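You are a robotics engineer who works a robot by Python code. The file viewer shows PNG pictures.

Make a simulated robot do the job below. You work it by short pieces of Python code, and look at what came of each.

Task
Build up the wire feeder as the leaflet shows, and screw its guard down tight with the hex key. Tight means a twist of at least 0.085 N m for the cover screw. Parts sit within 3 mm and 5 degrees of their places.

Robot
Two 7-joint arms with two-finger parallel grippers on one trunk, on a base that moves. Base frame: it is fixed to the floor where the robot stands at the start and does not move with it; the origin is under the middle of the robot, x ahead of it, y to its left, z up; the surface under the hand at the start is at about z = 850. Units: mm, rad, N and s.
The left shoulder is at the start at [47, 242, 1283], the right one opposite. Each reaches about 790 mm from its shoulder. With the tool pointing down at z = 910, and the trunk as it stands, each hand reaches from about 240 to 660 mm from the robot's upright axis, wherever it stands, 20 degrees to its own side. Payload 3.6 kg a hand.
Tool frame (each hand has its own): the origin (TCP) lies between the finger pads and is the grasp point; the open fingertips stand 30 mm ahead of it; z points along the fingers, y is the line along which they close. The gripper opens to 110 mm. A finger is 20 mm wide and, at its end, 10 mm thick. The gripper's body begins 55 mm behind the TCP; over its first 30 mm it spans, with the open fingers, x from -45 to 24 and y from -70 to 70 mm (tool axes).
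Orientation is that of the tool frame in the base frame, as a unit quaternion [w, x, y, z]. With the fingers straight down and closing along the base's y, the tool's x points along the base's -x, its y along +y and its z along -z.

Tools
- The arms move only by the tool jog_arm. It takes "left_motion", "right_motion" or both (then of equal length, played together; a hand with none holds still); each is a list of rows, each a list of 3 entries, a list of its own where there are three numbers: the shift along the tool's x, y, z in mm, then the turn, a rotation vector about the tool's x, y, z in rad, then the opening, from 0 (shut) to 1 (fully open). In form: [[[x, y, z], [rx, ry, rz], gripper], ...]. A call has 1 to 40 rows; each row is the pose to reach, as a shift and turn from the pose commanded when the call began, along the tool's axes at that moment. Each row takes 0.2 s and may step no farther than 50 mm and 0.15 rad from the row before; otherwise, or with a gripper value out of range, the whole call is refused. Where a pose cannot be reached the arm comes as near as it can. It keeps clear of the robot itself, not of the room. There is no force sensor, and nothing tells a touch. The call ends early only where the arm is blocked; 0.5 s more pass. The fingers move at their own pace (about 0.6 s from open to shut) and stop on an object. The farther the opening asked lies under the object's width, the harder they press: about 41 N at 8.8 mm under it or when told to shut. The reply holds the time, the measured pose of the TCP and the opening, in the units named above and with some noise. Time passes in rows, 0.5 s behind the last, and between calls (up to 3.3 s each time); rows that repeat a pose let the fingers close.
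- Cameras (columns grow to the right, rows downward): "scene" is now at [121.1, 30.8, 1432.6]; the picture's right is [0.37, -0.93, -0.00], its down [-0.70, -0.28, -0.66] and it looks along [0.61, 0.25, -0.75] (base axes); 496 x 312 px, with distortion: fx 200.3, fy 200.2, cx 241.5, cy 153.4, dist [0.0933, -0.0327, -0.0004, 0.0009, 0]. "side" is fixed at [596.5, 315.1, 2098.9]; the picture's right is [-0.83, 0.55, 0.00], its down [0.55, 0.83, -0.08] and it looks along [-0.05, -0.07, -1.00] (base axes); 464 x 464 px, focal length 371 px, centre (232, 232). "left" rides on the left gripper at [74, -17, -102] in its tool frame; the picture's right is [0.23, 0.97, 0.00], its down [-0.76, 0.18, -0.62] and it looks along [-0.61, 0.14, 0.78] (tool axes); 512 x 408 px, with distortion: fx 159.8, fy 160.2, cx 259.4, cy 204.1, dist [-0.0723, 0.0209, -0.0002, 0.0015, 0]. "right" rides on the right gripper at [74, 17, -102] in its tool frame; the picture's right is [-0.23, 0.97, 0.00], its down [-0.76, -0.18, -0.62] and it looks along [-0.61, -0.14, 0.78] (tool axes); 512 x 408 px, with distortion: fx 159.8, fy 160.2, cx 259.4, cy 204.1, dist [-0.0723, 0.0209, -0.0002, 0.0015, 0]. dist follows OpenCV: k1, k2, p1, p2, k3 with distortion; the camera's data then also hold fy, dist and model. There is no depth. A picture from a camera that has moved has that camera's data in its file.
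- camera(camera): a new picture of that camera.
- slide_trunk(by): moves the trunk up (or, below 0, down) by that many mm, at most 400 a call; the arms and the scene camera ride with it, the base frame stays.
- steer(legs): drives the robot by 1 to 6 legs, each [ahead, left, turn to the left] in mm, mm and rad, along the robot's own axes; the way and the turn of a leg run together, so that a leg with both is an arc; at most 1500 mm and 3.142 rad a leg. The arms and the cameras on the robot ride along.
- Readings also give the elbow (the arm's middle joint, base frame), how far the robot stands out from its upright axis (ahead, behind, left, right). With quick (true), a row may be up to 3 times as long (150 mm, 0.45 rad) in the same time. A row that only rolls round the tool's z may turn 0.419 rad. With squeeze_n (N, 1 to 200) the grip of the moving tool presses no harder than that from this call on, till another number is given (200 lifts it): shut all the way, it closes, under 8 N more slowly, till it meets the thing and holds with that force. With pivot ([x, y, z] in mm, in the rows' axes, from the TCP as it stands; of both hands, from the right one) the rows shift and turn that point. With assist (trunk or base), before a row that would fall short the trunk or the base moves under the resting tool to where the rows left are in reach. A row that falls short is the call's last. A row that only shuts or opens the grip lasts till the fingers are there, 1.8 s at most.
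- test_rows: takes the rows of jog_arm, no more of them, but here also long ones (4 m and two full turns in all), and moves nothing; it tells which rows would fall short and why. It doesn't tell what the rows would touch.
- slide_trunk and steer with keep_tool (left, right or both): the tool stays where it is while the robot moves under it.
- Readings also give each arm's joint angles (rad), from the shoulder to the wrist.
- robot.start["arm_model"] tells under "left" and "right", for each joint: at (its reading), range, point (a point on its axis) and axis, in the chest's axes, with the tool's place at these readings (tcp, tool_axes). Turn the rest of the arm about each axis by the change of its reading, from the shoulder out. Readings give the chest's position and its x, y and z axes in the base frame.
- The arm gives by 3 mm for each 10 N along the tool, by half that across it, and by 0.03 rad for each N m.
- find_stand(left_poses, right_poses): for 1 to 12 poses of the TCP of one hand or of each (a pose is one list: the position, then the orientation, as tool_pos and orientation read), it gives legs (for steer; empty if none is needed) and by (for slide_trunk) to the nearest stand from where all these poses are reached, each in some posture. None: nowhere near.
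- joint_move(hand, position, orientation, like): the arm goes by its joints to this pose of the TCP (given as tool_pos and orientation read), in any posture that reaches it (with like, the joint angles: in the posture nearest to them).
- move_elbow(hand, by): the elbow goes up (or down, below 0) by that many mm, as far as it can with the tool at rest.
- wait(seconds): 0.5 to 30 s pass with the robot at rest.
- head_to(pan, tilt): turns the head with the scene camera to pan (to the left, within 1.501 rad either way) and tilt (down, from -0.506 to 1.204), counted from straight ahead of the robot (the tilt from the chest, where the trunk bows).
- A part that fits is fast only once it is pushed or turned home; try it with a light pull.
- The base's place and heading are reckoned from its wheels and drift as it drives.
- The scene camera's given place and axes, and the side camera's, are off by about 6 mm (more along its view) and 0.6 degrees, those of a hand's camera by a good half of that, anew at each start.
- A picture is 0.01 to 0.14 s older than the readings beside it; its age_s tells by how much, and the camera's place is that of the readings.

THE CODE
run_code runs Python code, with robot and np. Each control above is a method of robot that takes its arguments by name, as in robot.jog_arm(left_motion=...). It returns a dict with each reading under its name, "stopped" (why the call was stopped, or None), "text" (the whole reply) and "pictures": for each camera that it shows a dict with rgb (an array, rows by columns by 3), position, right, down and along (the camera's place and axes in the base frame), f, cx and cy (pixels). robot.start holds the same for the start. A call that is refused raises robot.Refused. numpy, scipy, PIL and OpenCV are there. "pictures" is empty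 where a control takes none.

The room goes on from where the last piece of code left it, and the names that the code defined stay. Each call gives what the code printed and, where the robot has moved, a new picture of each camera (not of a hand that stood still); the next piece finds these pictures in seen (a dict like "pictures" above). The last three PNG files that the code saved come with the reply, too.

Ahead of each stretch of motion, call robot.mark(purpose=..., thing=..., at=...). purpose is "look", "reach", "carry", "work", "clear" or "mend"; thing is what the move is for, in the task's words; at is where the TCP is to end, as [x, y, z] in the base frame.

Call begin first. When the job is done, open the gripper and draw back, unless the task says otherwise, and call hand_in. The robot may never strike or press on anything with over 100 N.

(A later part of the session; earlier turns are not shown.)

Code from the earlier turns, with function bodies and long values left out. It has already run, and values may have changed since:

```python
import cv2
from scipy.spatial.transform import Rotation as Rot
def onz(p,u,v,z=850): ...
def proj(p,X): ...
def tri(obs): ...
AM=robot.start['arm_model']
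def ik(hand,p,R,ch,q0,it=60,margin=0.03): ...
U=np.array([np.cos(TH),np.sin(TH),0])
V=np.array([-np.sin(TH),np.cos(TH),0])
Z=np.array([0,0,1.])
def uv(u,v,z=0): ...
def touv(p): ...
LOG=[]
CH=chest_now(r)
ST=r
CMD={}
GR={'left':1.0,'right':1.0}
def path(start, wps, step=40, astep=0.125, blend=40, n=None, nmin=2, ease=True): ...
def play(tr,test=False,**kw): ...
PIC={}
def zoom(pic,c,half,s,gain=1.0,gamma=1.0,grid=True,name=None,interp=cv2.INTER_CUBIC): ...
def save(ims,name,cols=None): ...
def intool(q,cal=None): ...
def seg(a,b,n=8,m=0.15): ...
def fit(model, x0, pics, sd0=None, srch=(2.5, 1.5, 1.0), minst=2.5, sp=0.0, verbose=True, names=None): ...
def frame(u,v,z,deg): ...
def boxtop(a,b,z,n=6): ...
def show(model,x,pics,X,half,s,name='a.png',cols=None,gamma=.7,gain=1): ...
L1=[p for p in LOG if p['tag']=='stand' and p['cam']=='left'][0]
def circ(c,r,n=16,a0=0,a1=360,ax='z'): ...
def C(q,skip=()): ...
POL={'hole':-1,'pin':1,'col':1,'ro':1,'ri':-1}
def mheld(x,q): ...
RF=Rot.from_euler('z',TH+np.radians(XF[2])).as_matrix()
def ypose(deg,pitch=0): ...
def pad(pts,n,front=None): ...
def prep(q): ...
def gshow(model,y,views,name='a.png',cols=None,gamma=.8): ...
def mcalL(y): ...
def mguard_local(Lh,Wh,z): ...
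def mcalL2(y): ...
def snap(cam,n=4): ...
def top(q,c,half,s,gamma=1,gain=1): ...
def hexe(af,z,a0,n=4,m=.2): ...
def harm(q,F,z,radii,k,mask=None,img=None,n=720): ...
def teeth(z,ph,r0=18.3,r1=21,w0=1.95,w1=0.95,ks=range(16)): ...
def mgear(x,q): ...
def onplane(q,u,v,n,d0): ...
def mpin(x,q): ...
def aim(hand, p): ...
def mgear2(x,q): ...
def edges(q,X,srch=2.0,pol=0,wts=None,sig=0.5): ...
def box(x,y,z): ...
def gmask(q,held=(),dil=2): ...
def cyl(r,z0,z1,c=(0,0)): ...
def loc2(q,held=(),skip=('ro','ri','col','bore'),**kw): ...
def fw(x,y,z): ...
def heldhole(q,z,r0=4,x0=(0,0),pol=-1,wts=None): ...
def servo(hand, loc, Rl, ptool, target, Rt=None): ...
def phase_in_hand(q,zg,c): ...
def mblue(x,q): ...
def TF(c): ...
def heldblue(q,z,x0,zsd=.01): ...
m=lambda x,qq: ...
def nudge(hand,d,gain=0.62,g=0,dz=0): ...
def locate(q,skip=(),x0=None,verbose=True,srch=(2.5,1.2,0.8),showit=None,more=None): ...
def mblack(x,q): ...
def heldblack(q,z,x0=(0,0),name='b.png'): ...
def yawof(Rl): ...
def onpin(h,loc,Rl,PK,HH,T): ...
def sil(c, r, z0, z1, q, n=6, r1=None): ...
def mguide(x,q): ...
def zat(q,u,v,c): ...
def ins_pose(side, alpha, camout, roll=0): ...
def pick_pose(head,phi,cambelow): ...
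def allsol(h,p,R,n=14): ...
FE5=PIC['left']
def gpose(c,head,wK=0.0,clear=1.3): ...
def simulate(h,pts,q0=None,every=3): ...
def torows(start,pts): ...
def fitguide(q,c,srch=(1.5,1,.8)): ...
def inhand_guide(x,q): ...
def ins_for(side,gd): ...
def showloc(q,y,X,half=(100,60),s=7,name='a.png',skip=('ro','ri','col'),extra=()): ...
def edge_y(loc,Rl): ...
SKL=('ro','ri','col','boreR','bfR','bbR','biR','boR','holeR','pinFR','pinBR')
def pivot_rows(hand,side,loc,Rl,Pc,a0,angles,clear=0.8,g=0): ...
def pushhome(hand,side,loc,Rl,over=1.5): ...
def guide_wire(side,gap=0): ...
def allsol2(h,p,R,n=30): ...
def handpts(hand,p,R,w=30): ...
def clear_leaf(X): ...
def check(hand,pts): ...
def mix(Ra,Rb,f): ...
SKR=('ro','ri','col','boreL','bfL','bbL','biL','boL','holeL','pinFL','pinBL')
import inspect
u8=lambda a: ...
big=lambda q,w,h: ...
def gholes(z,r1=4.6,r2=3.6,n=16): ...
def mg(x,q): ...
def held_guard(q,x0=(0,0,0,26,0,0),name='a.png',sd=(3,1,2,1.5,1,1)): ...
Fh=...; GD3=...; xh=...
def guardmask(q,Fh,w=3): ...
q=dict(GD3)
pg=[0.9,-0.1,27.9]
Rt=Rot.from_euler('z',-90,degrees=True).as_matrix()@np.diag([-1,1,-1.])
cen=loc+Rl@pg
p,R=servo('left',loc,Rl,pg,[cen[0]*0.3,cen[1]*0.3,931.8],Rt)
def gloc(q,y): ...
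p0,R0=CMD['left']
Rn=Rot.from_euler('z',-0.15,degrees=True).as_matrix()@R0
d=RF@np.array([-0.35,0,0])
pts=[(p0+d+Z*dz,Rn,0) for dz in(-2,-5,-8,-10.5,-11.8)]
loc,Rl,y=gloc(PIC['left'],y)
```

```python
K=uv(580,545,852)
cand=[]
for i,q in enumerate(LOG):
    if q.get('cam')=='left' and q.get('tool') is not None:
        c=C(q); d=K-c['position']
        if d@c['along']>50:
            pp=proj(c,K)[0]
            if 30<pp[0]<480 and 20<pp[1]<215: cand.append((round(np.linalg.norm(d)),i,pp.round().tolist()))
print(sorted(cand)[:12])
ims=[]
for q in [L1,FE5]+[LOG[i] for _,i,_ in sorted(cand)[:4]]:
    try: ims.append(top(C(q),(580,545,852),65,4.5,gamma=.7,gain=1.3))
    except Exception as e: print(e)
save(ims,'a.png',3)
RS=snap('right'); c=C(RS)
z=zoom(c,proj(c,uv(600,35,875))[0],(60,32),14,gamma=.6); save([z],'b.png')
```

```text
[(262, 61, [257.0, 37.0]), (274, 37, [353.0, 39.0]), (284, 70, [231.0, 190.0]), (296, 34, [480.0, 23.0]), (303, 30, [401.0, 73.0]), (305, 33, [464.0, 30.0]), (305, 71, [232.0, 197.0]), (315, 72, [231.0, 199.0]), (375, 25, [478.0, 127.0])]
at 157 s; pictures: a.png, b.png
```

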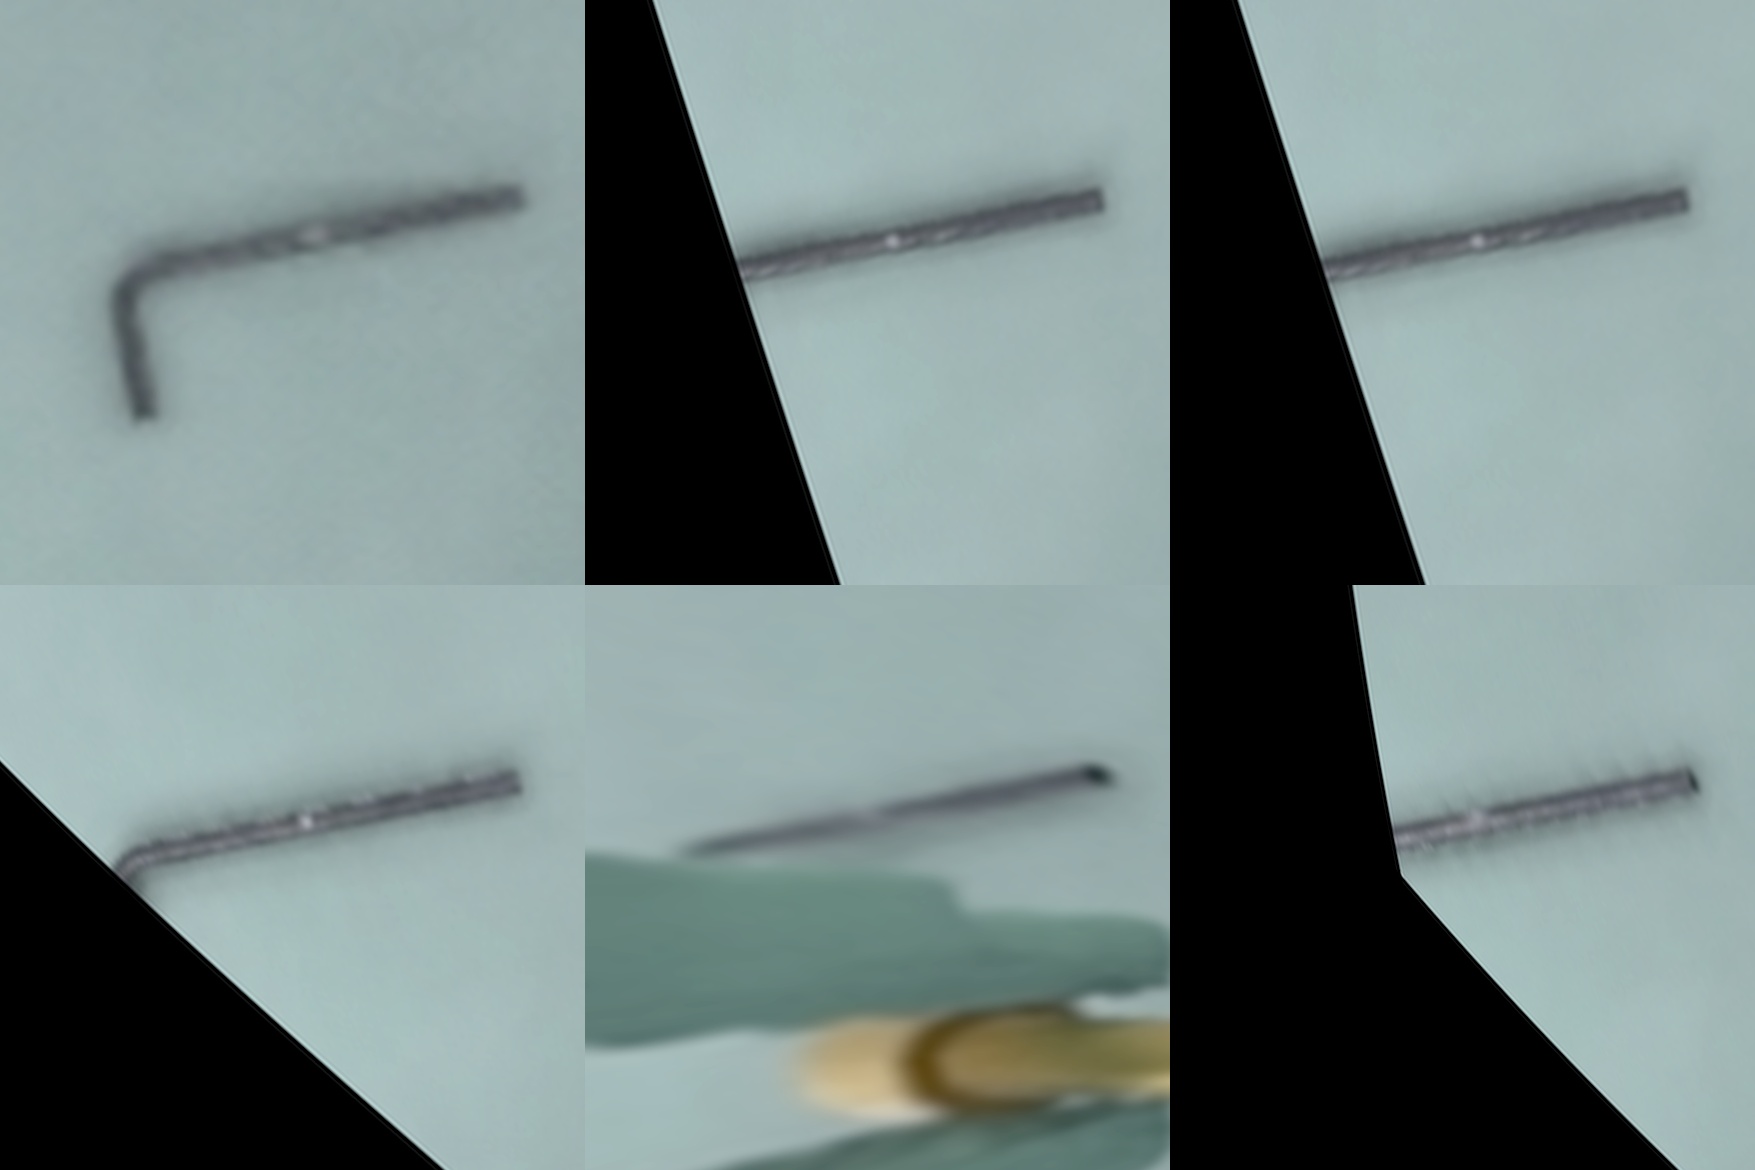

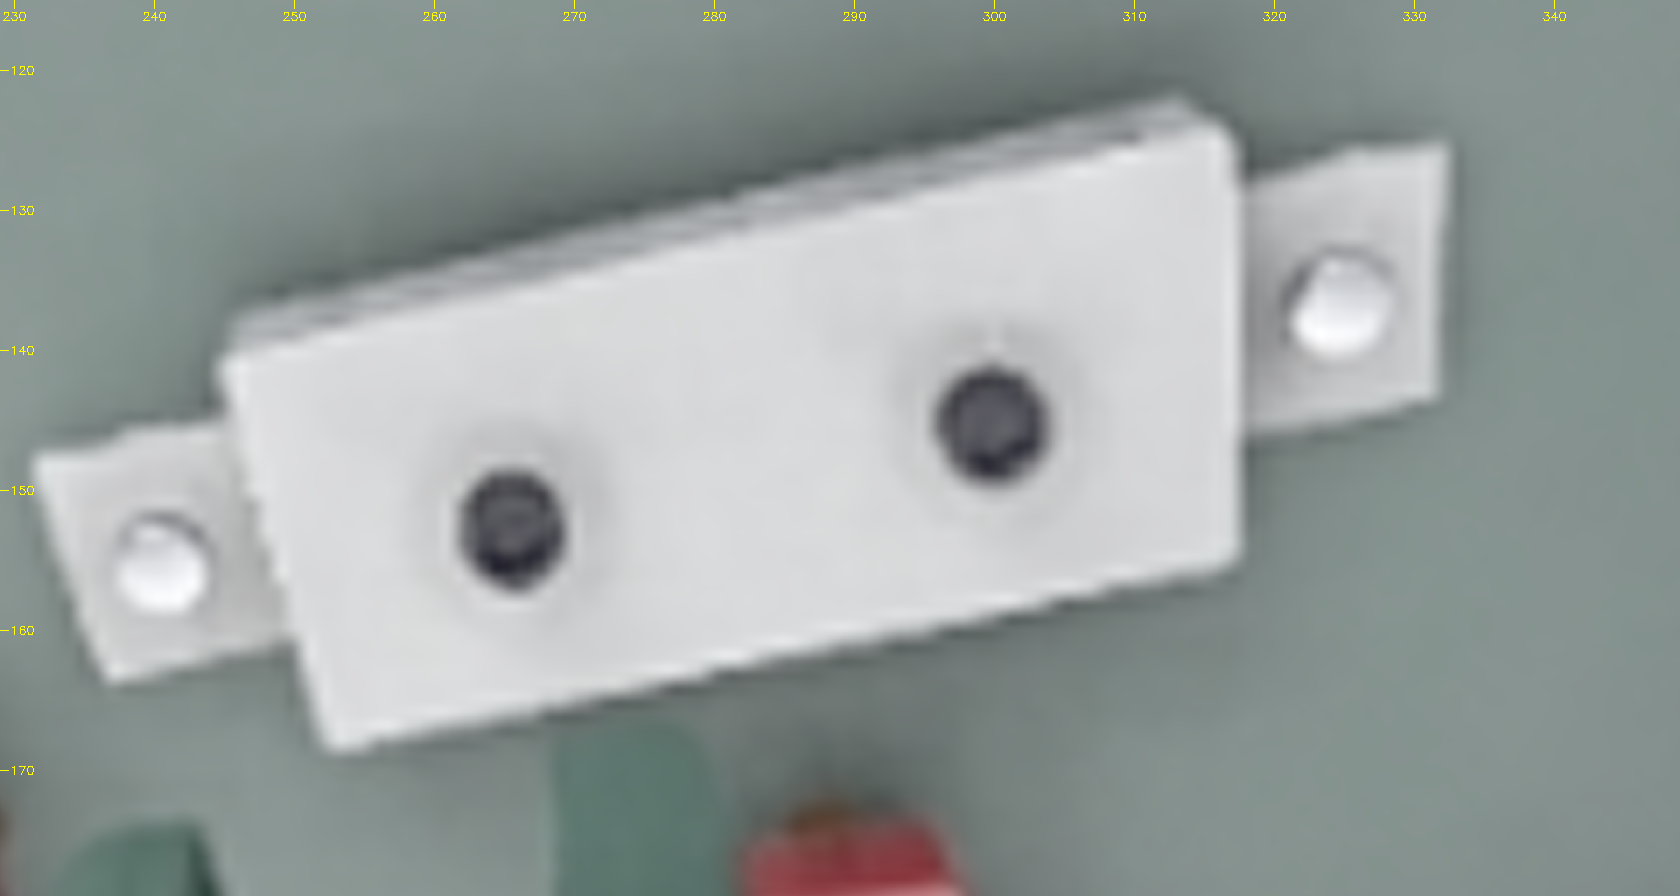

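```python
K=uv(600,35,872)
cand=[]
for i,q in enumerate(LOG):
    if q.get('tool') is not None:
        c=C(q); d=K-c['position']
        if d@c['along']>50:
            pp=proj(c,K)[0]
            if 30<pp[0]<480 and 20<pp[1]<230 and np.linalg.norm(d)<330: cand.append((round(np.linalg.norm(d)),i,q['cam'],pp.round().tolist(),round(np.degrees(np.arcsin(-d[2]/np.linalg.norm(d))))))
for c_ in sorted(cand): print(c_)
sel=[LOG[i] for _,i,*_ in sorted(cand)]
sel=sel[::max(1,len(sel)//8)][:9]
save([zoom(C(q),proj(C(q),K)[0],(45,30),7,gamma=.6) for q in sel],'a.png',3)
```

```text
(183, 47, 'right', [181.0, 218.0], 40)
(209, 46, 'right', [191.0, 197.0], 47)
(209, 82, 'right', [289.0, 147.0], 69)
(213, 67, 'right', [260.0, 148.0], 70)
(245, 58, 'right', [221.0, 160.0], 63)
(265, 65, 'right', [170.0, 147.0], 56)
(267, 78, 'left', [274.0, 204.0], 24)
(286, 79, 'left', [272.0, 209.0], 23)
(300, 80, 'left', [269.0, 213.0], 21)
(303, 20, 'right', [186.0, 181.0], 51)
(311, 16, 'right', [168.0, 185.0], 47)
at 157 s; pictures: a.png
```

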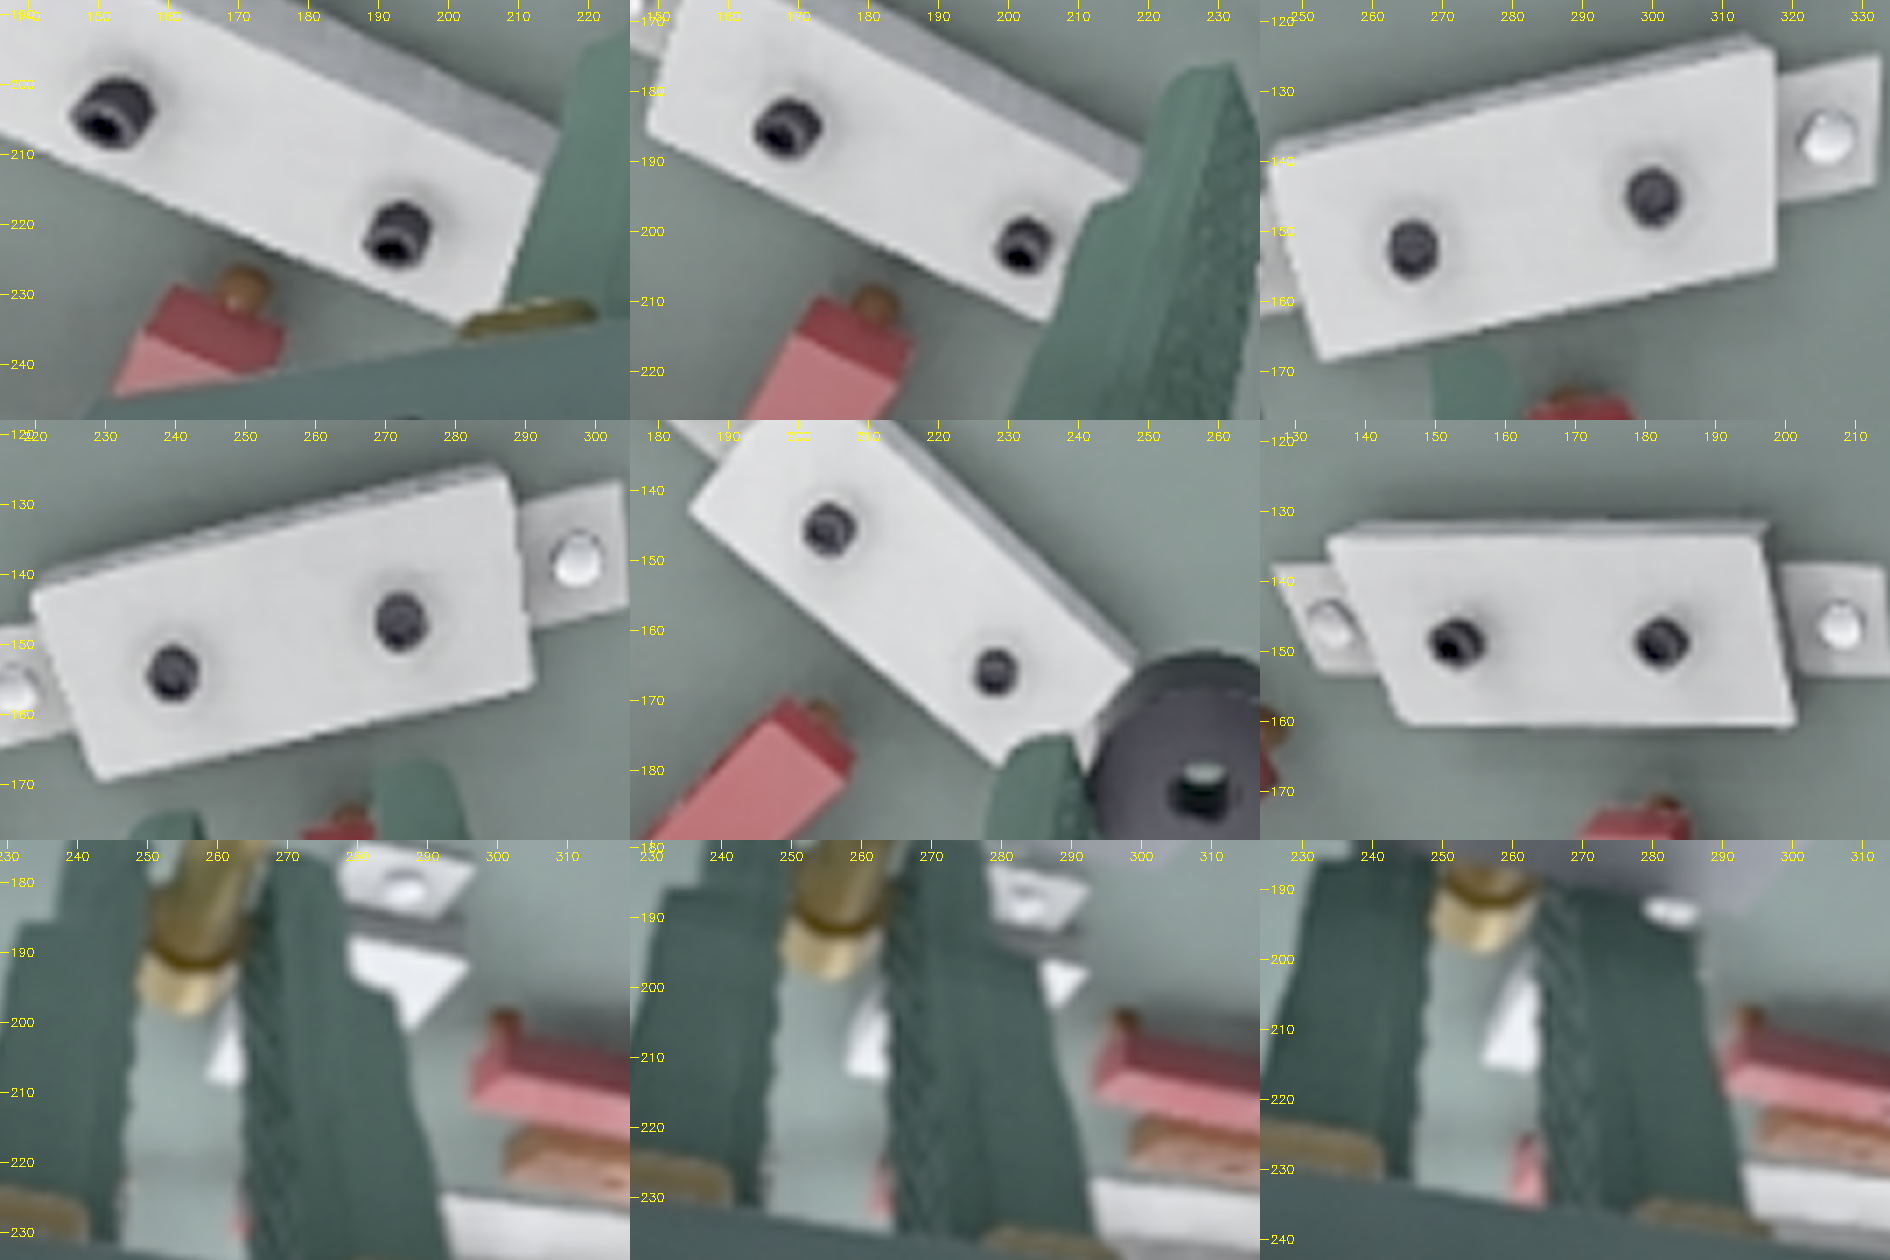

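```python
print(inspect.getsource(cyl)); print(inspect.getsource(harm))
pics=[dict(C(LOG[i]),mask=gmask(LOG[i],[cyl(16,20,32)] if False else [])) for i in(47,46,82,67,65)]
def silh(c,r,z0,z1,cam,n=9):
    # outline of an upright cylinder seen from cam: near half of the foot, far half of the top
    a=np.degrees(np.arctan2(cam[1]-c[1],cam[0]-c[0]))
    return [circ([c[0],c[1],z0],r,n,a-75,a+75),circ([c[0],c[1],z1],r,n,a+105,a+255)]
def mhold(x,q):
    u,v,a,zt,A,B,d,r,h=x; F=frame(u,v,0,a); out=[(F(e),1) for e in boxtop(A,B,zt,8)]
    for s in(1,-1):
        c=F([0,s*d,0])[0]; out+=[(e,-1) for e in silh(c,r,zt,zt+h,q['position'])]
    return out
p1=[tri([pics[0],pics[2]],[[152,204],[299.8,145.3]])] if False else None
for zz in(862,866,870,874,878):
    print(zz,touv(onz(pics[0],[152,204],zz)).round(1),touv(onz(pics[2],[265.6,152.7],zz)).round(1),touv(onz(pics[2],[299.8,145.3],zz)).round(1),touv(onz(pics[0],[193,221.5],zz)).round(1))
for pt in([244.8,140.8],[317,124],[317.5,155],[252.5,168.5]): print(touv(onz(pics[2],pt,866)).round(1))
```

```text
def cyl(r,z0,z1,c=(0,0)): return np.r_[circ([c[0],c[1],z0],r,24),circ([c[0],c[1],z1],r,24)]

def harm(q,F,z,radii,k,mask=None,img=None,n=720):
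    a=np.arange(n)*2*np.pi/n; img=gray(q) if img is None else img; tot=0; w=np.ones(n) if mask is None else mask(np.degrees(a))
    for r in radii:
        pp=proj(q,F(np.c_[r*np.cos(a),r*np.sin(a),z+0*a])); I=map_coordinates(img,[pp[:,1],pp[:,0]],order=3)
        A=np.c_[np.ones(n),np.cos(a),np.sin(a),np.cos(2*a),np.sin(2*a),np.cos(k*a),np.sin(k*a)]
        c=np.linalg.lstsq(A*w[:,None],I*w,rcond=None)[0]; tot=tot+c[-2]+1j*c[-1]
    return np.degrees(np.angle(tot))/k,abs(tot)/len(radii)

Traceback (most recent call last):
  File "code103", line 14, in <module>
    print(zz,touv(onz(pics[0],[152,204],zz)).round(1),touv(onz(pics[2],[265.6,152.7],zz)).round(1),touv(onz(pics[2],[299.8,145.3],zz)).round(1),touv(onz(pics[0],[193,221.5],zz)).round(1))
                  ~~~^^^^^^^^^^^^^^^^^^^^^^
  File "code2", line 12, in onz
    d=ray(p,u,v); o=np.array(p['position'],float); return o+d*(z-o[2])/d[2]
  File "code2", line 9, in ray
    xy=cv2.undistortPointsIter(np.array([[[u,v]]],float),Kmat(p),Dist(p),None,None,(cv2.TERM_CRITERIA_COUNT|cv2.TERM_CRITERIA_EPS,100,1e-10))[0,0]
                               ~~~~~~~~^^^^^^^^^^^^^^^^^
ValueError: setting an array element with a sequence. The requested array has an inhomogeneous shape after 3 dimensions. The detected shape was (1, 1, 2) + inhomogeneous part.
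at 157 s; pictures: none, as the robot has not moved
```

```python
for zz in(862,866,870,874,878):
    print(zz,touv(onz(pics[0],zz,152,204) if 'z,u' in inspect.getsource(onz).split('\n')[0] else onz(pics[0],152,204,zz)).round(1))
oz=lambda q,px,z: onz(q,z,*px) if 'z,u' in inspect.getsource(onz).split('\n')[0] else onz(q,*px,z)
for zz in(862,866,870,874,878):
    print(zz,touv(oz(pics[0],[152,204],zz)).round(1),touv(oz(pics[2],[265.6,152.7],zz)).round(1),touv(oz(pics[2],[299.8,145.3],zz)).round(1),touv(oz(pics[0],[193,221.5],zz)).round(1))
for pt in([244.8,140.8],[317,124],[317.5,155],[252.5,168.5]): print(touv(oz(pics[2],pt,868)).round(1))
```

```text
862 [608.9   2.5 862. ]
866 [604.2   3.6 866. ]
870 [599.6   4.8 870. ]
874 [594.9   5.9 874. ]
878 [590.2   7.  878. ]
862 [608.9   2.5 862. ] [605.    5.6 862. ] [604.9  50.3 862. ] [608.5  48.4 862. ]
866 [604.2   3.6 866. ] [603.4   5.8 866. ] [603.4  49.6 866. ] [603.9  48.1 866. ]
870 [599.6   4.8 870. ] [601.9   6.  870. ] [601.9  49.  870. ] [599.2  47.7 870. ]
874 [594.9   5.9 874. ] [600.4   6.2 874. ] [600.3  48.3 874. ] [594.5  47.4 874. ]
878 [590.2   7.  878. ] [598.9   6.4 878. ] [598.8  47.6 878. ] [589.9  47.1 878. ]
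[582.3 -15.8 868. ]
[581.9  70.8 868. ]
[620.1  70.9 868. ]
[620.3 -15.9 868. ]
at 157 s; pictures: none, as the robot has not moved
```

```python
def mhold(x,q):
    u,v,a,zt,A,B,d,r,h=x; F=frame(u,v,0,a); out=[(F(e),0) for e in boxtop(A,B,zt,8)]
    for s in(1,-1):
        c=F([0,s*d,0])[0]; out+=[(e,0) for e in silh(c,r,zt,zt+h,q['position'])]
    return out
xs=fit(mhold,[602,27.5,0,865.5,19.3,44,21.5,5,6],pics,sd0=[3,3,1,3,2,2,1,1,2],sp=0.8,srch=(2,1.2,.8),names='u v a zt A B d r h')
show(mhold,xs,pics,uv(602,27,868),(45,30),7,cols=3)
```

```text
fit u=603.56(0.72), v=27.72(0.47), a=0.10(0.10), zt=862.72(1.13), A=20.04(0.13), B=44.83(0.26), d=21.99(0.14), r=4.08(0.06), h=7.75(0.17) | n 314 rms 0.21 [ 0.48 -1.6  -0.46  0.   -0.16 -0.03 -0.36  0.18 -0.44 -0.3   0.46  0.48  0.3   0.33  0.27]
at 157 s; pictures: a.png
```

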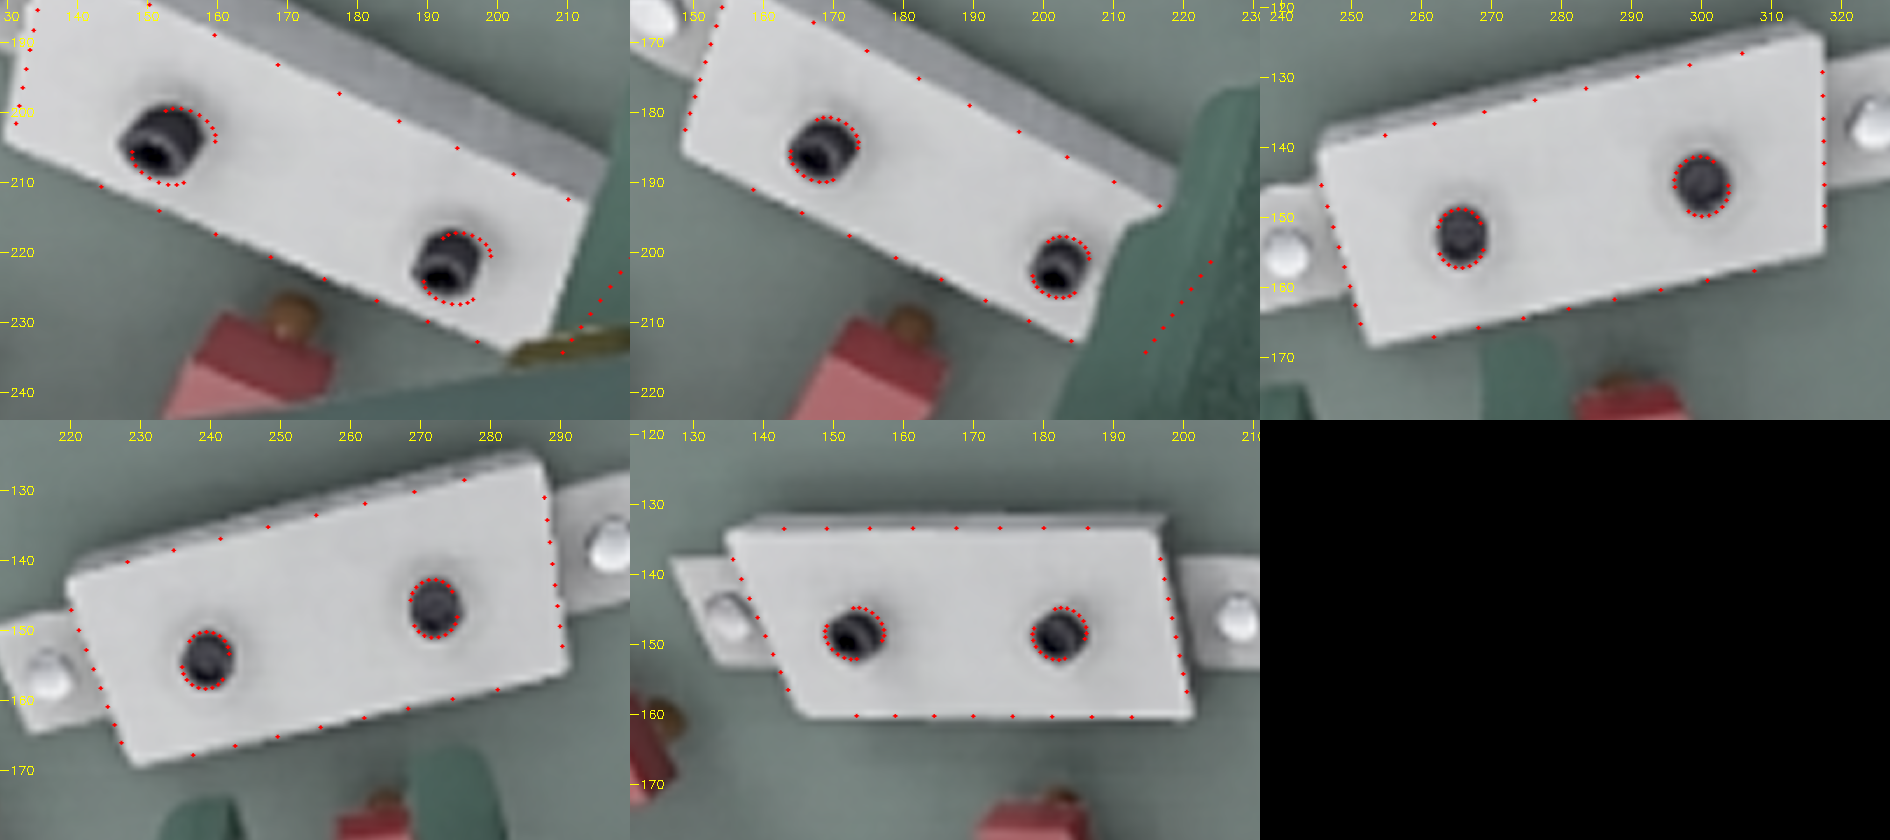

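```python
print(AM['left']['range'], ST['left_joint angles'], ST['right_joint angles'])
KY=-78.7
pick=(uv(594,529,881),ypose(KY))
def horiz(hd,dip=0):
    # left tool pointing along heading hd (deg, table frame), dipped by dip; camera on top
    return ypose(hd+180,-(90-dip))
Rh=horiz(-90); print(np.round([[a@Rh[:,k] for a in(U,V,Z)] for k in range(3)],2))
for hd in(-90,-75,-60,-45):
    for P in [uv(570,470,945),uv(620,470,945)]:
        print(hd,touv(P)); allsol2('left',P,horiz(hd))
print('right'); allsol2('right',uv(570,442,1006),ypose(180)); print('right'); allsol2('right',uv(620,442,1006),ypose(200))
print('right at screws')
for P in (fw(17,73,1022),fw(-17,-73,1022)):
    print(touv(P)); allsol2('right',P,ypose(150))
```

```text
[[-1.15192, 2.96706], [-0.40143, 2.56563], [-2.56563, 2.56563], [0.03491, 2.51327], [-2.86234, 2.86234], [-2.86234, 2.86234], [-3.00197, 3.00197]] [1.606, 0.576, -1.587, 2.276, 2.059, -1.915, 0.977] [1.66, 0.731, -1.567, 1.943, 2.112, -1.883, 1.583]
[[ 0. -0.  1.]
 [-1. -0.  0.]
 [ 0. -1. -0.]]
-90 [570. 470. 945.]
      [ 1.82  1.59 -2.51  1.97 -2.63 -1.22  0.97] [ 409.  783. 1152.]
      [ 1.82  1.59 -2.51  1.97 -0.15  1.22 -2.84] [ 409.  783. 1152.]
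-90 [620. 470. 945.]
      [ 0.42  1.47 -0.97  1.82 -2.69 -1.25  1.16] [ 425.  775. 1125.]
      [ 0.33  1.46 -0.87  1.83 -0.26  1.25 -2.66] [ 423.  775. 1123.]
-75 [570. 470. 945.]
      [ 1.01  1.65 -1.83  2.11 -2.37 -1.04  0.6 ] [ 393.  787. 1168.]
      [ 1.77  1.72 -2.51  2.11  0.1   0.98 -2.95] [ 369.  791. 1150.]
-75 [620. 470. 945.]
      [ 1.55  1.57 -2.25  1.99 -2.39 -1.03  0.73] [ 415.  781. 1153.]
      [ 0.23  1.57 -0.93  1.98  0.2   1.03 -2.95] [ 415.  781. 1152.]
-60 [570. 470. 945.]
      [ 1.65  1.76 -2.51  2.24 -2.16 -0.86  0.26] [ 353.  793. 1155.]
      [ 0.7   1.67 -1.66  2.24 -1.95 -1.01  0.15] [ 393.  788. 1176.]
      [ 1.63  1.76 -2.5   2.24  0.53  0.87  2.94] [ 355.  793. 1155.]
      [ 0.88  1.68 -1.83  2.24  0.64  0.99  2.77] [ 387.  789. 1174.]
-60 [620. 470. 945.]
      [ 1.4   1.62 -2.19  2.14 -2.04 -0.89  0.29] [ 398.  786. 1156.]
      [ 0.91  1.61 -1.71  2.14 -2.   -0.92  0.28] [ 404.  785. 1161.]
      [ 1.05  1.62 -1.85  2.14  0.65  0.91  2.94] [ 402.  785. 1160.]
      [ 0.6   1.61 -1.42  2.14  0.67  0.93  2.92] [ 407.  784. 1163.]
-45 [570. 470. 945.]
      [ 1.19  1.66 -2.24  2.36 -1.57 -1.08 -0.24] [ 383.  789. 1162.]
      [ 0.45  1.64 -1.53  2.36  1.    1.15  2.28] [ 400.  786. 1168.]
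-45 [620. 470. 945.]
      [ 1.63  1.62 -2.51  2.28 -1.55 -0.95 -0.18] [ 395.  786. 1151.]
      [ 0.71  1.6  -1.62  2.28  1.09  1.    2.43] [ 405.  784. 1157.]
      [ 0.11  1.61 -1.02  2.28  1.1   1.03  2.41] [ 410.  783. 1160.]
right
right
right at screws
[ 569.91  355.37 1022.  ]
      [ 1.6  -0.35 -1.34  1.41  2.24 -2.3  -0.28] [ 522.   78. 1145.]
      [ 1.85 -0.32 -1.55  1.41  2.3  -1.91 -0.49] [ 523.   70. 1209.]
      [ 2.13 -0.35 -1.8   1.41  2.47 -1.53 -0.74] [ 504.   82. 1281.]
      [ 1.6  -0.35 -1.34  1.41 -2.58  2.3   1.19] [ 522.   78. 1145.]
      [ 1.68 -0.34 -1.41  1.41 -2.39  2.15  1.29] [ 524.   73. 1167.]
      [ 1.83 -0.32 -1.54  1.41 -2.09  1.92  1.41] [ 524.   70. 1206.]
      [ 2.13 -0.35 -1.8   1.41 -1.57  1.53  1.5 ] [ 504.   82. 1280.]
[ 536.25  209.29 1022.  ]
      [ 1.4   0.06 -1.16  1.98  2.65 -2.81  0.22] [ 511.  -49. 1084.]
      [ 1.67  0.14 -1.4   1.98  2.34 -2.16 -0.25] [ 519.  -75. 1163.]
      [ 1.82  0.16 -1.53  1.98  2.3  -1.94 -0.39] [ 516.  -79. 1204.]
      [ 1.97  0.15 -1.67  1.98  2.3  -1.71 -0.52] [ 509.  -77. 1248.]
      [ 2.54 -0.05 -2.16  1.98  2.57 -0.98 -1.1 ] [ 445.   -0. 1390.]
      [ 1.44  0.08 -1.2   1.98 -2.81  2.65  1.01] [ 514.  -56. 1097.]
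      [ 1.53  0.11 -1.27  1.98 -2.59  2.44  1.19] [ 517.  -65. 1121.]
      [ 1.68  0.14 -1.41  1.98 -2.29  2.14  1.39] [ 519.  -76. 1166.]
      [ 1.92  0.16 -1.62  1.98 -1.96  1.78  1.56] [ 512.  -78. 1233.]
at 157 s; pictures: none, as the robot has not moved
```

```python
def trace(h,pts,q0):
    q=np.array(q0,float); Q=[];E=[]
    for p,R,g in pts:
        q,e,er,P=ik(h,p,R,CH,q); Q.append(q); E.append(e+er*300)
    return np.array(Q),max(E)
qL=trace('left',path((*CMD['left'],0),[(uv(600,450,990),ypose(KY),0),(*pick,0)]),ST['left_joint angles'])[0][-1]; print('pick',qL)
qR=trace('right',path((*CMD['right'],0),[(fw(-17,-73,990),ypose(0),0)]),ST['right_joint angles'])[0][-1]; print('right',qR)
def lpath(P,hd,dip,sgn,n=30):
    # pick yaw -> heading hd with the corner leading upward
    y1=hd+180*sgn
    out=[]
    for f in np.linspace(0,1,n+1)[1:]:
        Rz=ypose(KY+(y1-KY)*f); ax=np.cross(-Z,np.cos(np.radians(hd))*U+np.sin(np.radians(hd))*V)
        R=Rot.from_rotvec(ax*np.radians(90-dip)*f).as_matrix()@Rz
        out.append((pick[0]+(P-pick[0])*f+Z*60*np.sin(np.pi*f),R,0))
    return out
lo,hi=np.array(AM['left']['range']).T
for dip in(0,30,45,60):
    for hd in(-90,-60,-30):
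        for P in(uv(560,340,1000),):
            for sgn in(-1,1):
                pts=lpath(P,hd,dip,sgn); Q,e=trace('left',pts,qL)
                if e>3: continue
                Rl_=pts[-1][1]; kz=-Rl_[:,0]; corner=P+Rl_[:,2]*28-kz*55
                res=[]
                for sx in(1,-1):
                    Rr=np.c_[-sx*Rl_[:,1],np.cross(kz,-sx*Rl_[:,1]),kz]
                    yw=np.degrees(np.arctan2(-Rr[:,0]@V,-Rr[:,0]@U)); yw=yw if yw>-45 else yw+360
                    pp=path((fw(-17,-73,990),ypose(0),0),[(fw(-17,-73,1030),ypose(yw/2),0),(corner-kz*6,Rr,0)])
                    Q2,e2=trace('right',pp,qR); res.append((round(yw),Q2[-1].round(2).tolist() if e2<3 else None))
                print(dip,hd,sgn,Q[-1].round(2),'min|q6|',np.abs(Q[:,5]).min().round(2),'jump',np.abs(np.diff(Q,axis=0)).max().round(2),res)
```

```text
pick [ 1.33  1.46 -1.56  2.33  1.73 -1.58  0.22]
right [ 1.82  0.16 -1.63  1.99  2.2  -1.8   2.17]
at 157 s; pictures: none, as the robot has not moved
```

```python
def lpose(hd,dip):
    ax=np.cross(-Z,np.cos(np.radians(hd))*U+np.sin(np.radians(hd))*V)
    return Rot.from_rotvec(ax*np.radians(90-dip)).as_matrix()@ypose(hd-90)
DG=70
pick=(uv(583.5+0.195*DG,582.9-0.981*DG,881),ypose(KY))
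qL=trace('left',path((*CMD['left'],0),[(uv(610,450,990),ypose(KY),0),(*pick,0)]),ST['left_joint angles'])[0][-1]; print('pick',qL)
for dip in(0,20,35,50):
    for hd in(-90,-70):
        for Cn in(uv(620,350,1010),uv(640,420,990)):
            Rl_=lpose(hd,dip); P=Cn-Rl_[:,0]*DG-Rl_[:,2]*28
            pts=path((*pick,0),[(pick[0]+Z*60,pick[1],0),(P,Rl_,0)],step=15,astep=.05); Q,e=trace('left',pts,qL)
            kz=-Rl_[:,1]; res=[]
            for sx in(1,):
                Rr=np.c_[sx*Rl_[:,0],np.cross(kz,sx*Rl_[:,0]),kz]
                yw=np.degrees(np.arctan2(-Rr[:,0]@V,-Rr[:,0]@U)); yw=yw if yw>-45 else yw+360
                pp=path((fw(-17,-73,990),ypose(0),0),[(fw(-17,-73,1030),ypose(yw/2),0),(Cn-kz*22,Rr,0)])
                Q2,e2=trace('right',pp,qR); res.append((round(yw),Q2[-1].round(2).tolist(),round(e2,1)))
            print(dip,hd,touv(Cn).round(),'e',round(e,1),Q[-1].round(2),'min|q6|',np.abs(Q[:,5]).min().round(2),'jump',np.abs(np.diff(Q,axis=0)).max().round(2),res)
for P in (fw(17,73,985),fw(17,73,955)):
    print(touv(P)); allsol2('right',P,ypose(150))
```

```text
pick [ 1.32  1.41 -1.55  2.33  1.74 -1.6   0.28]
0 -90 [ 620.  350. 1010.] e 71.1 [ 2.28  1.96 -2.54  2.47  2.83 -0.77 -2.97] min|q6| 0.3 jump 0.21 [(180, [1.67, -0.37, -1.34, 1.2, 2.22, -2.24, -1.02], np.float64(0.2))]
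0 -90 [640. 420. 990.] e 67.6 [ 2.94  2.54 -2.54  2.13  2.81 -1.81 -2.14] min|q6| 0.87 jump 0.51 [(180, [1.63, -0.37, -1.27, 1.0, 1.91, -2.07, -1.07], np.float64(204.7))]
0 -70 [ 620.  350. 1010.] e 94.1 [ 1.46  1.51 -2.19  2.48  0.97  0.61 -2.02] min|q6| 0.03 jump 0.61 [(200, [1.4, -0.37, -1.07, 1.35, 2.34, -2.83, -0.94], np.float64(28.6))]
0 -70 [640. 420. 990.] e 63.5 [ 2.27  2.26 -2.54  2.44  2.7  -0.73 -2.97] min|q6| 0.19 jump 0.4 [(200, [1.93, -0.37, -1.76, 0.95, 2.3, -1.66, -1.6], np.float64(209.9))]
20 -90 [ 620.  350. 1010.] e 48.6 [ 1.92  1.67 -2.15  2.48  2.64 -0.57 -2.82] min|q6| 0.56 jump 0.14 [(180, [1.15, -0.37, -0.84, 1.47, 1.95, -2.59, -0.93], np.float64(0.2))]
20 -90 [640. 420. 990.] e 23.7 [ 2.46  1.99 -2.54  2.28  2.64 -1.1  -2.61] min|q6| 1.01 jump 0.12 [(180, [1.68, -0.37, -1.46, 1.11, 2.06, -1.59, -1.43], np.float64(0.2))]
20 -70 [ 620.  350. 1010.] e 97.8 [ 2.17  1.59 -2.54  2.48  2.6  -0.14 -2.97] min|q6| 0.1 jump 0.44 [(200, [1.23, -0.37, -0.86, 1.34, 2.08, -2.56, -1.29], np.float64(0.2))]
20 -70 [640. 420. 990.] e 62.3 [ 1.79  1.87 -2.16  2.48  2.62 -0.37 -2.97] min|q6| 0.28 jump 0.24 [(200, [1.66, -0.37, -1.41, 0.98, 2.13, -1.68, -1.79], np.float64(61.3))]
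35 -90 [ 620.  350. 1010.] e 47.5 [ 2.14  1.58 -2.18  2.48  2.27 -0.76 -2.18] min|q6| 0.76 jump 0.13 [(180, [0.94, -0.37, -0.67, 1.61, 1.78, -2.48, -1.15], np.float64(0.2))]
35 -90 [640. 420. 990.] e 21.4 [ 2.44  1.89 -2.4   2.38  2.39 -1.15 -2.25] min|q6| 1.12 jump 0.11 [(180, [1.16, -0.37, -0.94, 1.31, 1.62, -1.9, -1.43], np.float64(0.2))]
35 -70 [ 620.  350. 1010.] e 96.5 [ 2.08  1.45 -2.18  2.48  1.73 -0.49 -1.61] min|q6| 0.49 jump 0.15 [(200, [1.07, -0.37, -0.67, 1.39, 2.02, -2.52, -1.43], np.float64(0.2))]
35 -70 [640. 420. 990.] e 60.5 [ 2.    1.81 -2.12  2.48  2.03 -0.67 -2.04] min|q6| 0.67 jump 0.14 [(200, [1.38, -0.37, -1.09, 1.04, 1.99, -1.8, -1.87], np.float64(0.2))]
50 -90 [ 620.  350. 1010.] e 43.3 [ 2.33  1.38 -2.2   2.48  2.16 -0.95 -1.75] min|q6| 0.95 jump 0.12 [(180, [0.8, -0.32, -0.59, 1.7, 1.68, -2.2, -1.43], np.float64(0.2))]
50 -90 [640. 420. 990.] e 18.5 [ 2.35  1.71 -2.23  2.46  2.24 -1.21 -1.91] min|q6| 1.21 jump 0.1 [(180, [0.91, -0.37, -0.75, 1.43, 1.51, -1.83, -1.63], np.float64(0.2))]
50 -70 [ 620.  350. 1010.] e 81.2 [ 2.29  1.21 -2.16  2.48  1.81 -0.84 -1.14] min|q6| 0.84 jump 0.14 [(200, [0.94, -0.37, -0.53, 1.41, 2.01, -2.41, -1.6], np.float64(0.2))]
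50 -70 [640. 420. 990.] e 54.7 [ 2.26  1.62 -2.18  2.48  1.95 -1.01 -1.52] min|q6| 1.01 jump 0.13 [(200, [1.15, -0.37, -0.83, 1.08, 1.91, -1.84, -1.98], np.float64(0.2))]
[569.91 355.37 985.  ]
      [ 1.46 -0.35 -1.34  1.42  2.13 -2.33 -0.28] [ 516.   79. 1107.]
      [ 1.8  -0.32 -1.63  1.42  2.22 -1.82 -0.53] [ 525.   70. 1192.]
      [ 1.9  -0.34 -1.72  1.42  2.27 -1.67 -0.62] [ 521.   74. 1221.]
      [ 1.99 -0.35 -1.8   1.42  2.33 -1.55 -0.69] [ 515.   79. 1243.]
      [ 1.49 -0.35 -1.37  1.42 -2.66  2.28  1.18] [ 518.   77. 1114.]
      [ 1.63 -0.33 -1.48  1.42 -2.38  2.06  1.34] [ 524.   71. 1148.]
      [ 1.99 -0.35 -1.8   1.42 -1.72  1.55  1.54] [ 515.   79. 1243.]
[569.91 355.37 955.  ]
      [ 1.35 -0.35 -1.34  1.42  2.02 -2.35 -0.3 ] [ 506.   81. 1076.]
      [ 1.37 -0.35 -1.36  1.42  2.03 -2.31 -0.32] [ 509.   79. 1082.]
      [ 1.72 -0.33 -1.66  1.42  2.14 -1.79 -0.55] [ 525.   70. 1171.]
      [ 1.88 -0.35 -1.8   1.42  2.23 -1.57 -0.66] [ 521.   78. 1212.]
      [ 1.37 -0.35 -1.36  1.42 -2.81  2.31  1.12] [ 509.   79. 1082.]
      [ 1.53 -0.33 -1.49  1.42 -2.48  2.07  1.32] [ 520.   71. 1120.]
      [ 1.88 -0.35 -1.8   1.42 -1.84  1.57  1.56] [ 521.   78. 1212.]
at 157 s; pictures: none, as the robot has not moved
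```

```python
def evalho(dip,hd,Cn,verbose=True):
    Rl_=lpose(hd,dip); P=Cn-Rl_[:,0]*DG-Rl_[:,2]*28
    pts=path((*pick,0),[(pick[0]+Z*50+U*10,pick[1],0),(P,Rl_,0)],step=15,astep=.05); Q,e=trace('left',pts,qL)
    kz=-Rl_[:,1]; Rr=np.c_[Rl_[:,0],np.cross(kz,Rl_[:,0]),kz]
    yw=np.degrees(np.arctan2(-Rr[:,0]@V,-Rr[:,0]@U)); yw=yw if yw>-45 else yw+360
    pp=path((fw(-17,-73,990),ypose(0),0),[(fw(-17,-73,1030),ypose(yw/2),0),(Cn-kz*22,Rr,0)])
    Q2,e2=trace('right',pp,qR)
    if e<3 and e2<3: print(dip,hd,touv(Cn).round(),Q[-1].round(2),'maxq4',Q[:,3].max().round(2),'min|q6|',np.abs(Q[:,5]).min().round(2),'| R',round(yw),Q2[-1].round(2))
for dip in(15,30,45):
    for hd in(-90,-105,-120):
        for Cn in(uv(640,330,1000),uv(690,330,1000),uv(690,390,980),uv(640,390,990)): evalho(dip,hd,Cn)
```

```text
15 -105 [ 690.  330. 1000.] [ 0.62  1.23 -0.67  1.99  2.83 -1.19 -2.69] maxq4 2.44 min|q6| 0.66 | R 165 [ 1.3  -0.37 -0.86  1.18  1.74 -2.37 -1.02]
15 -120 [ 640.  330. 1000.] [ 0.36  0.86 -0.15  1.96  2.83 -1.88 -2.19] maxq4 2.43 min|q6| 0.83 | R 150 [ 1.22 -0.31 -0.95  1.49  1.86 -2.54 -0.44]
30 -90 [690. 390. 980.] [ 1.44  1.57 -1.6   2.21  2.62 -0.79 -2.67] maxq4 2.47 min|q6| 0.69 | R 180 [ 1.29 -0.37 -0.93  1.07  1.68 -1.88 -1.58]
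30 -105 [ 690.  330. 1000.] [ 1.35  1.34 -1.37  2.08  2.69 -1.07 -2.56] maxq4 2.43 min|q6| 0.88 | R 165 [ 1.07 -0.34 -0.68  1.41  1.55 -2.27 -1.17]
30 -105 [690. 390. 980.] [ 1.31  1.47 -1.41  2.01  2.83 -1.19 -2.74] maxq4 2.41 min|q6| 0.9 | R 165 [ 1.19 -0.37 -0.9   1.23  1.48 -1.92 -1.27]
30 -105 [640. 390. 990.] [ 1.55  1.6  -1.67  2.2   2.8  -1.11 -2.75] maxq4 2.47 min|q6| 0.89 | R 165 [ 1.06 -0.37 -0.88  1.48  1.51 -2.14 -1.04]
30 -120 [ 640.  330. 1000.] [ 1.36  1.33 -1.38  2.07  2.83 -1.34 -2.63] maxq4 2.43 min|q6| 1.01 | R 150 [ 1.06 -0.21 -0.9   1.73  1.56 -2.25 -0.67]
30 -120 [ 690.  330. 1000.] [ 1.13  1.18 -1.05  1.86  2.83 -1.56 -2.49] maxq4 2.39 min|q6| 1.06 | R 150 [ 1.12 -0.26 -0.83  1.51  1.48 -2.14 -0.89]
30 -120 [690. 390. 980.] [ 0.53  1.03 -0.27  1.8   2.83 -2.03 -2.22] maxq4 2.38 min|q6| 1.06 | R 150 [ 1.15 -0.37 -0.94  1.33  1.35 -1.93 -0.96]
30 -120 [640. 390. 990.] [ 0.33  1.22 -0.19  2.01  2.83 -1.79 -2.37] maxq4 2.41 min|q6| 1.05 | R 150 [ 1.1  -0.33 -0.99  1.56  1.42 -2.09 -0.73]
45 -90 [ 690.  330. 1000.] [ 1.39  1.31 -1.28  2.32  2.08 -1.02 -1.76] maxq4 2.47 min|q6| 1.02 | R 180 [ 0.97 -0.36 -0.47  1.37  1.64 -2.2  -1.61]
45 -90 [690. 390. 980.] [ 1.42  1.5  -1.4   2.28  2.25 -0.99 -2.09] maxq4 2.45 min|q6| 0.98 | R 180 [ 1.04 -0.37 -0.68  1.21  1.55 -1.86 -1.74]
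45 -105 [ 640.  330. 1000.] [ 1.52  1.37 -1.43  2.35  2.35 -1.12 -2.09] maxq4 2.48 min|q6| 1.08 | R 165 [ 0.86 -0.19 -0.72  1.78  1.51 -2.03 -1.22]
45 -105 [ 690.  330. 1000.] [ 1.4   1.27 -1.27  2.15  2.41 -1.24 -2.12] maxq4 2.42 min|q6| 1.16 | R 165 [ 0.95 -0.23 -0.66  1.56  1.48 -1.95 -1.39]
45 -105 [690. 390. 980.] [ 1.43  1.44 -1.39  2.11  2.53 -1.27 -2.36] maxq4 2.4 min|q6| 1.13 | R 165 [ 0.99 -0.3  -0.8   1.41  1.36 -1.73 -1.45]
45 -105 [640. 390. 990.] [ 1.49  1.56 -1.45  2.31  2.5  -1.2  -2.32] maxq4 2.47 min|q6| 1.11 | R 165 [ 0.91 -0.27 -0.85  1.65  1.37 -1.85 -1.26]
45 -120 [ 640.  330. 1000.] [ 1.43  1.29 -1.31  2.17  2.59 -1.42 -2.29] maxq4 2.43 min|q6| 1.23 | R 150 [ 0.95 -0.07 -0.91  1.9   1.32 -1.86 -0.9 ]
45 -120 [ 690.  330. 1000.] [ 1.41  1.19 -1.26  1.97  2.64 -1.54 -2.31] maxq4 2.38 min|q6| 1.27 | R 150 [ 1.   -0.12 -0.85  1.69  1.31 -1.77 -1.07]
45 -120 [690. 390. 980.] [ 1.43  1.33 -1.36  1.93  2.72 -1.59 -2.5 ] maxq4 2.37 min|q6| 1.25 | R 150 [ 1.05 -0.21 -1.    1.54  1.2  -1.58 -1.08]
45 -120 [640. 390. 990.] [ 1.48  1.46 -1.42  2.14  2.7  -1.5  -2.47] maxq4 2.41 min|q6| 1.23 | R 150 [ 1.01 -0.18 -1.05  1.75  1.2  -1.71 -0.88]
at 157 s; pictures: none, as the robot has not moved
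```

```python
p0,R0=CMD['left']; d=RF@np.array([-0.25,-0.3,-1.6]); p1=p0+d
first=[(p1,R0,0),(p1,R0,0),(p1,R0,0.62)]
hov=pick[0]+Z*45
rest=path((p1,R0,0.62),[(p1+Z*45,R0,0.62),(uv(612,410,992),ypose(-84),0.42),(hov+Z*30,ypose(KY),0.25),(hov,ypose(KY),0.25)],step=40,blend=45)
ptsL=first+rest
S1p=uv(603.4,5.7,906)
ptsR=[(*CMD['right'],GR['right'])]*(len(ptsL)-6)+path((*CMD['right'],GR['right']),[(S1p,ypose(0),0.2)],n=6)
print(len(ptsL)); t=play({'left':ptsL,'right':ptsR},test=True)
if 'every row' in t['text']:
    robot.mark(purpose="carry",thing="guard",at=p1.tolist())
    r=play({'left':first})
    GD4=PIC['left']
    loc,Rl,y=gloc(GD4,y); xh2,Fh2=held_guard(GD4,x0=xh,name='b.png'); print('guard centre',loc+Rl@np.array([xh2[0],xh2[1],xh2[3]]))
```

```text
14
every row is in reach
stopped: None | clock 158.5
left uvz [554.56 280.89 945.2 ] err(uvz) [ 0.86  0.31 -0.17] rot err [-0.0014, -0.0016, 0.0022] w 68.2 q [1.6, 0.574, -1.588, 2.274, 2.051, -1.915, 0.977]
fit u=553.26(0.12), v=280.80(0.09), a=0.03(0.08), dz=-0.82(0.18) | n 39 rms 0.12 
  tool in feeder frame [  1.29  -0.95 946.85] tilt [0.04 0.22] yaw -89.82
guard centre [  1.19  -0.05 918.95]
fit x=1.13(0.05), y=-0.93(0.10), a=-0.04(0.07), z=25.95(0.37), ry=0.65(0.31), rx=-0.12(0.97) | n 50 rms 0.15 
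guard centre [  0.36   0.17 920.9 ]
at 158 s; pictures: scene, left, side, b.png
```

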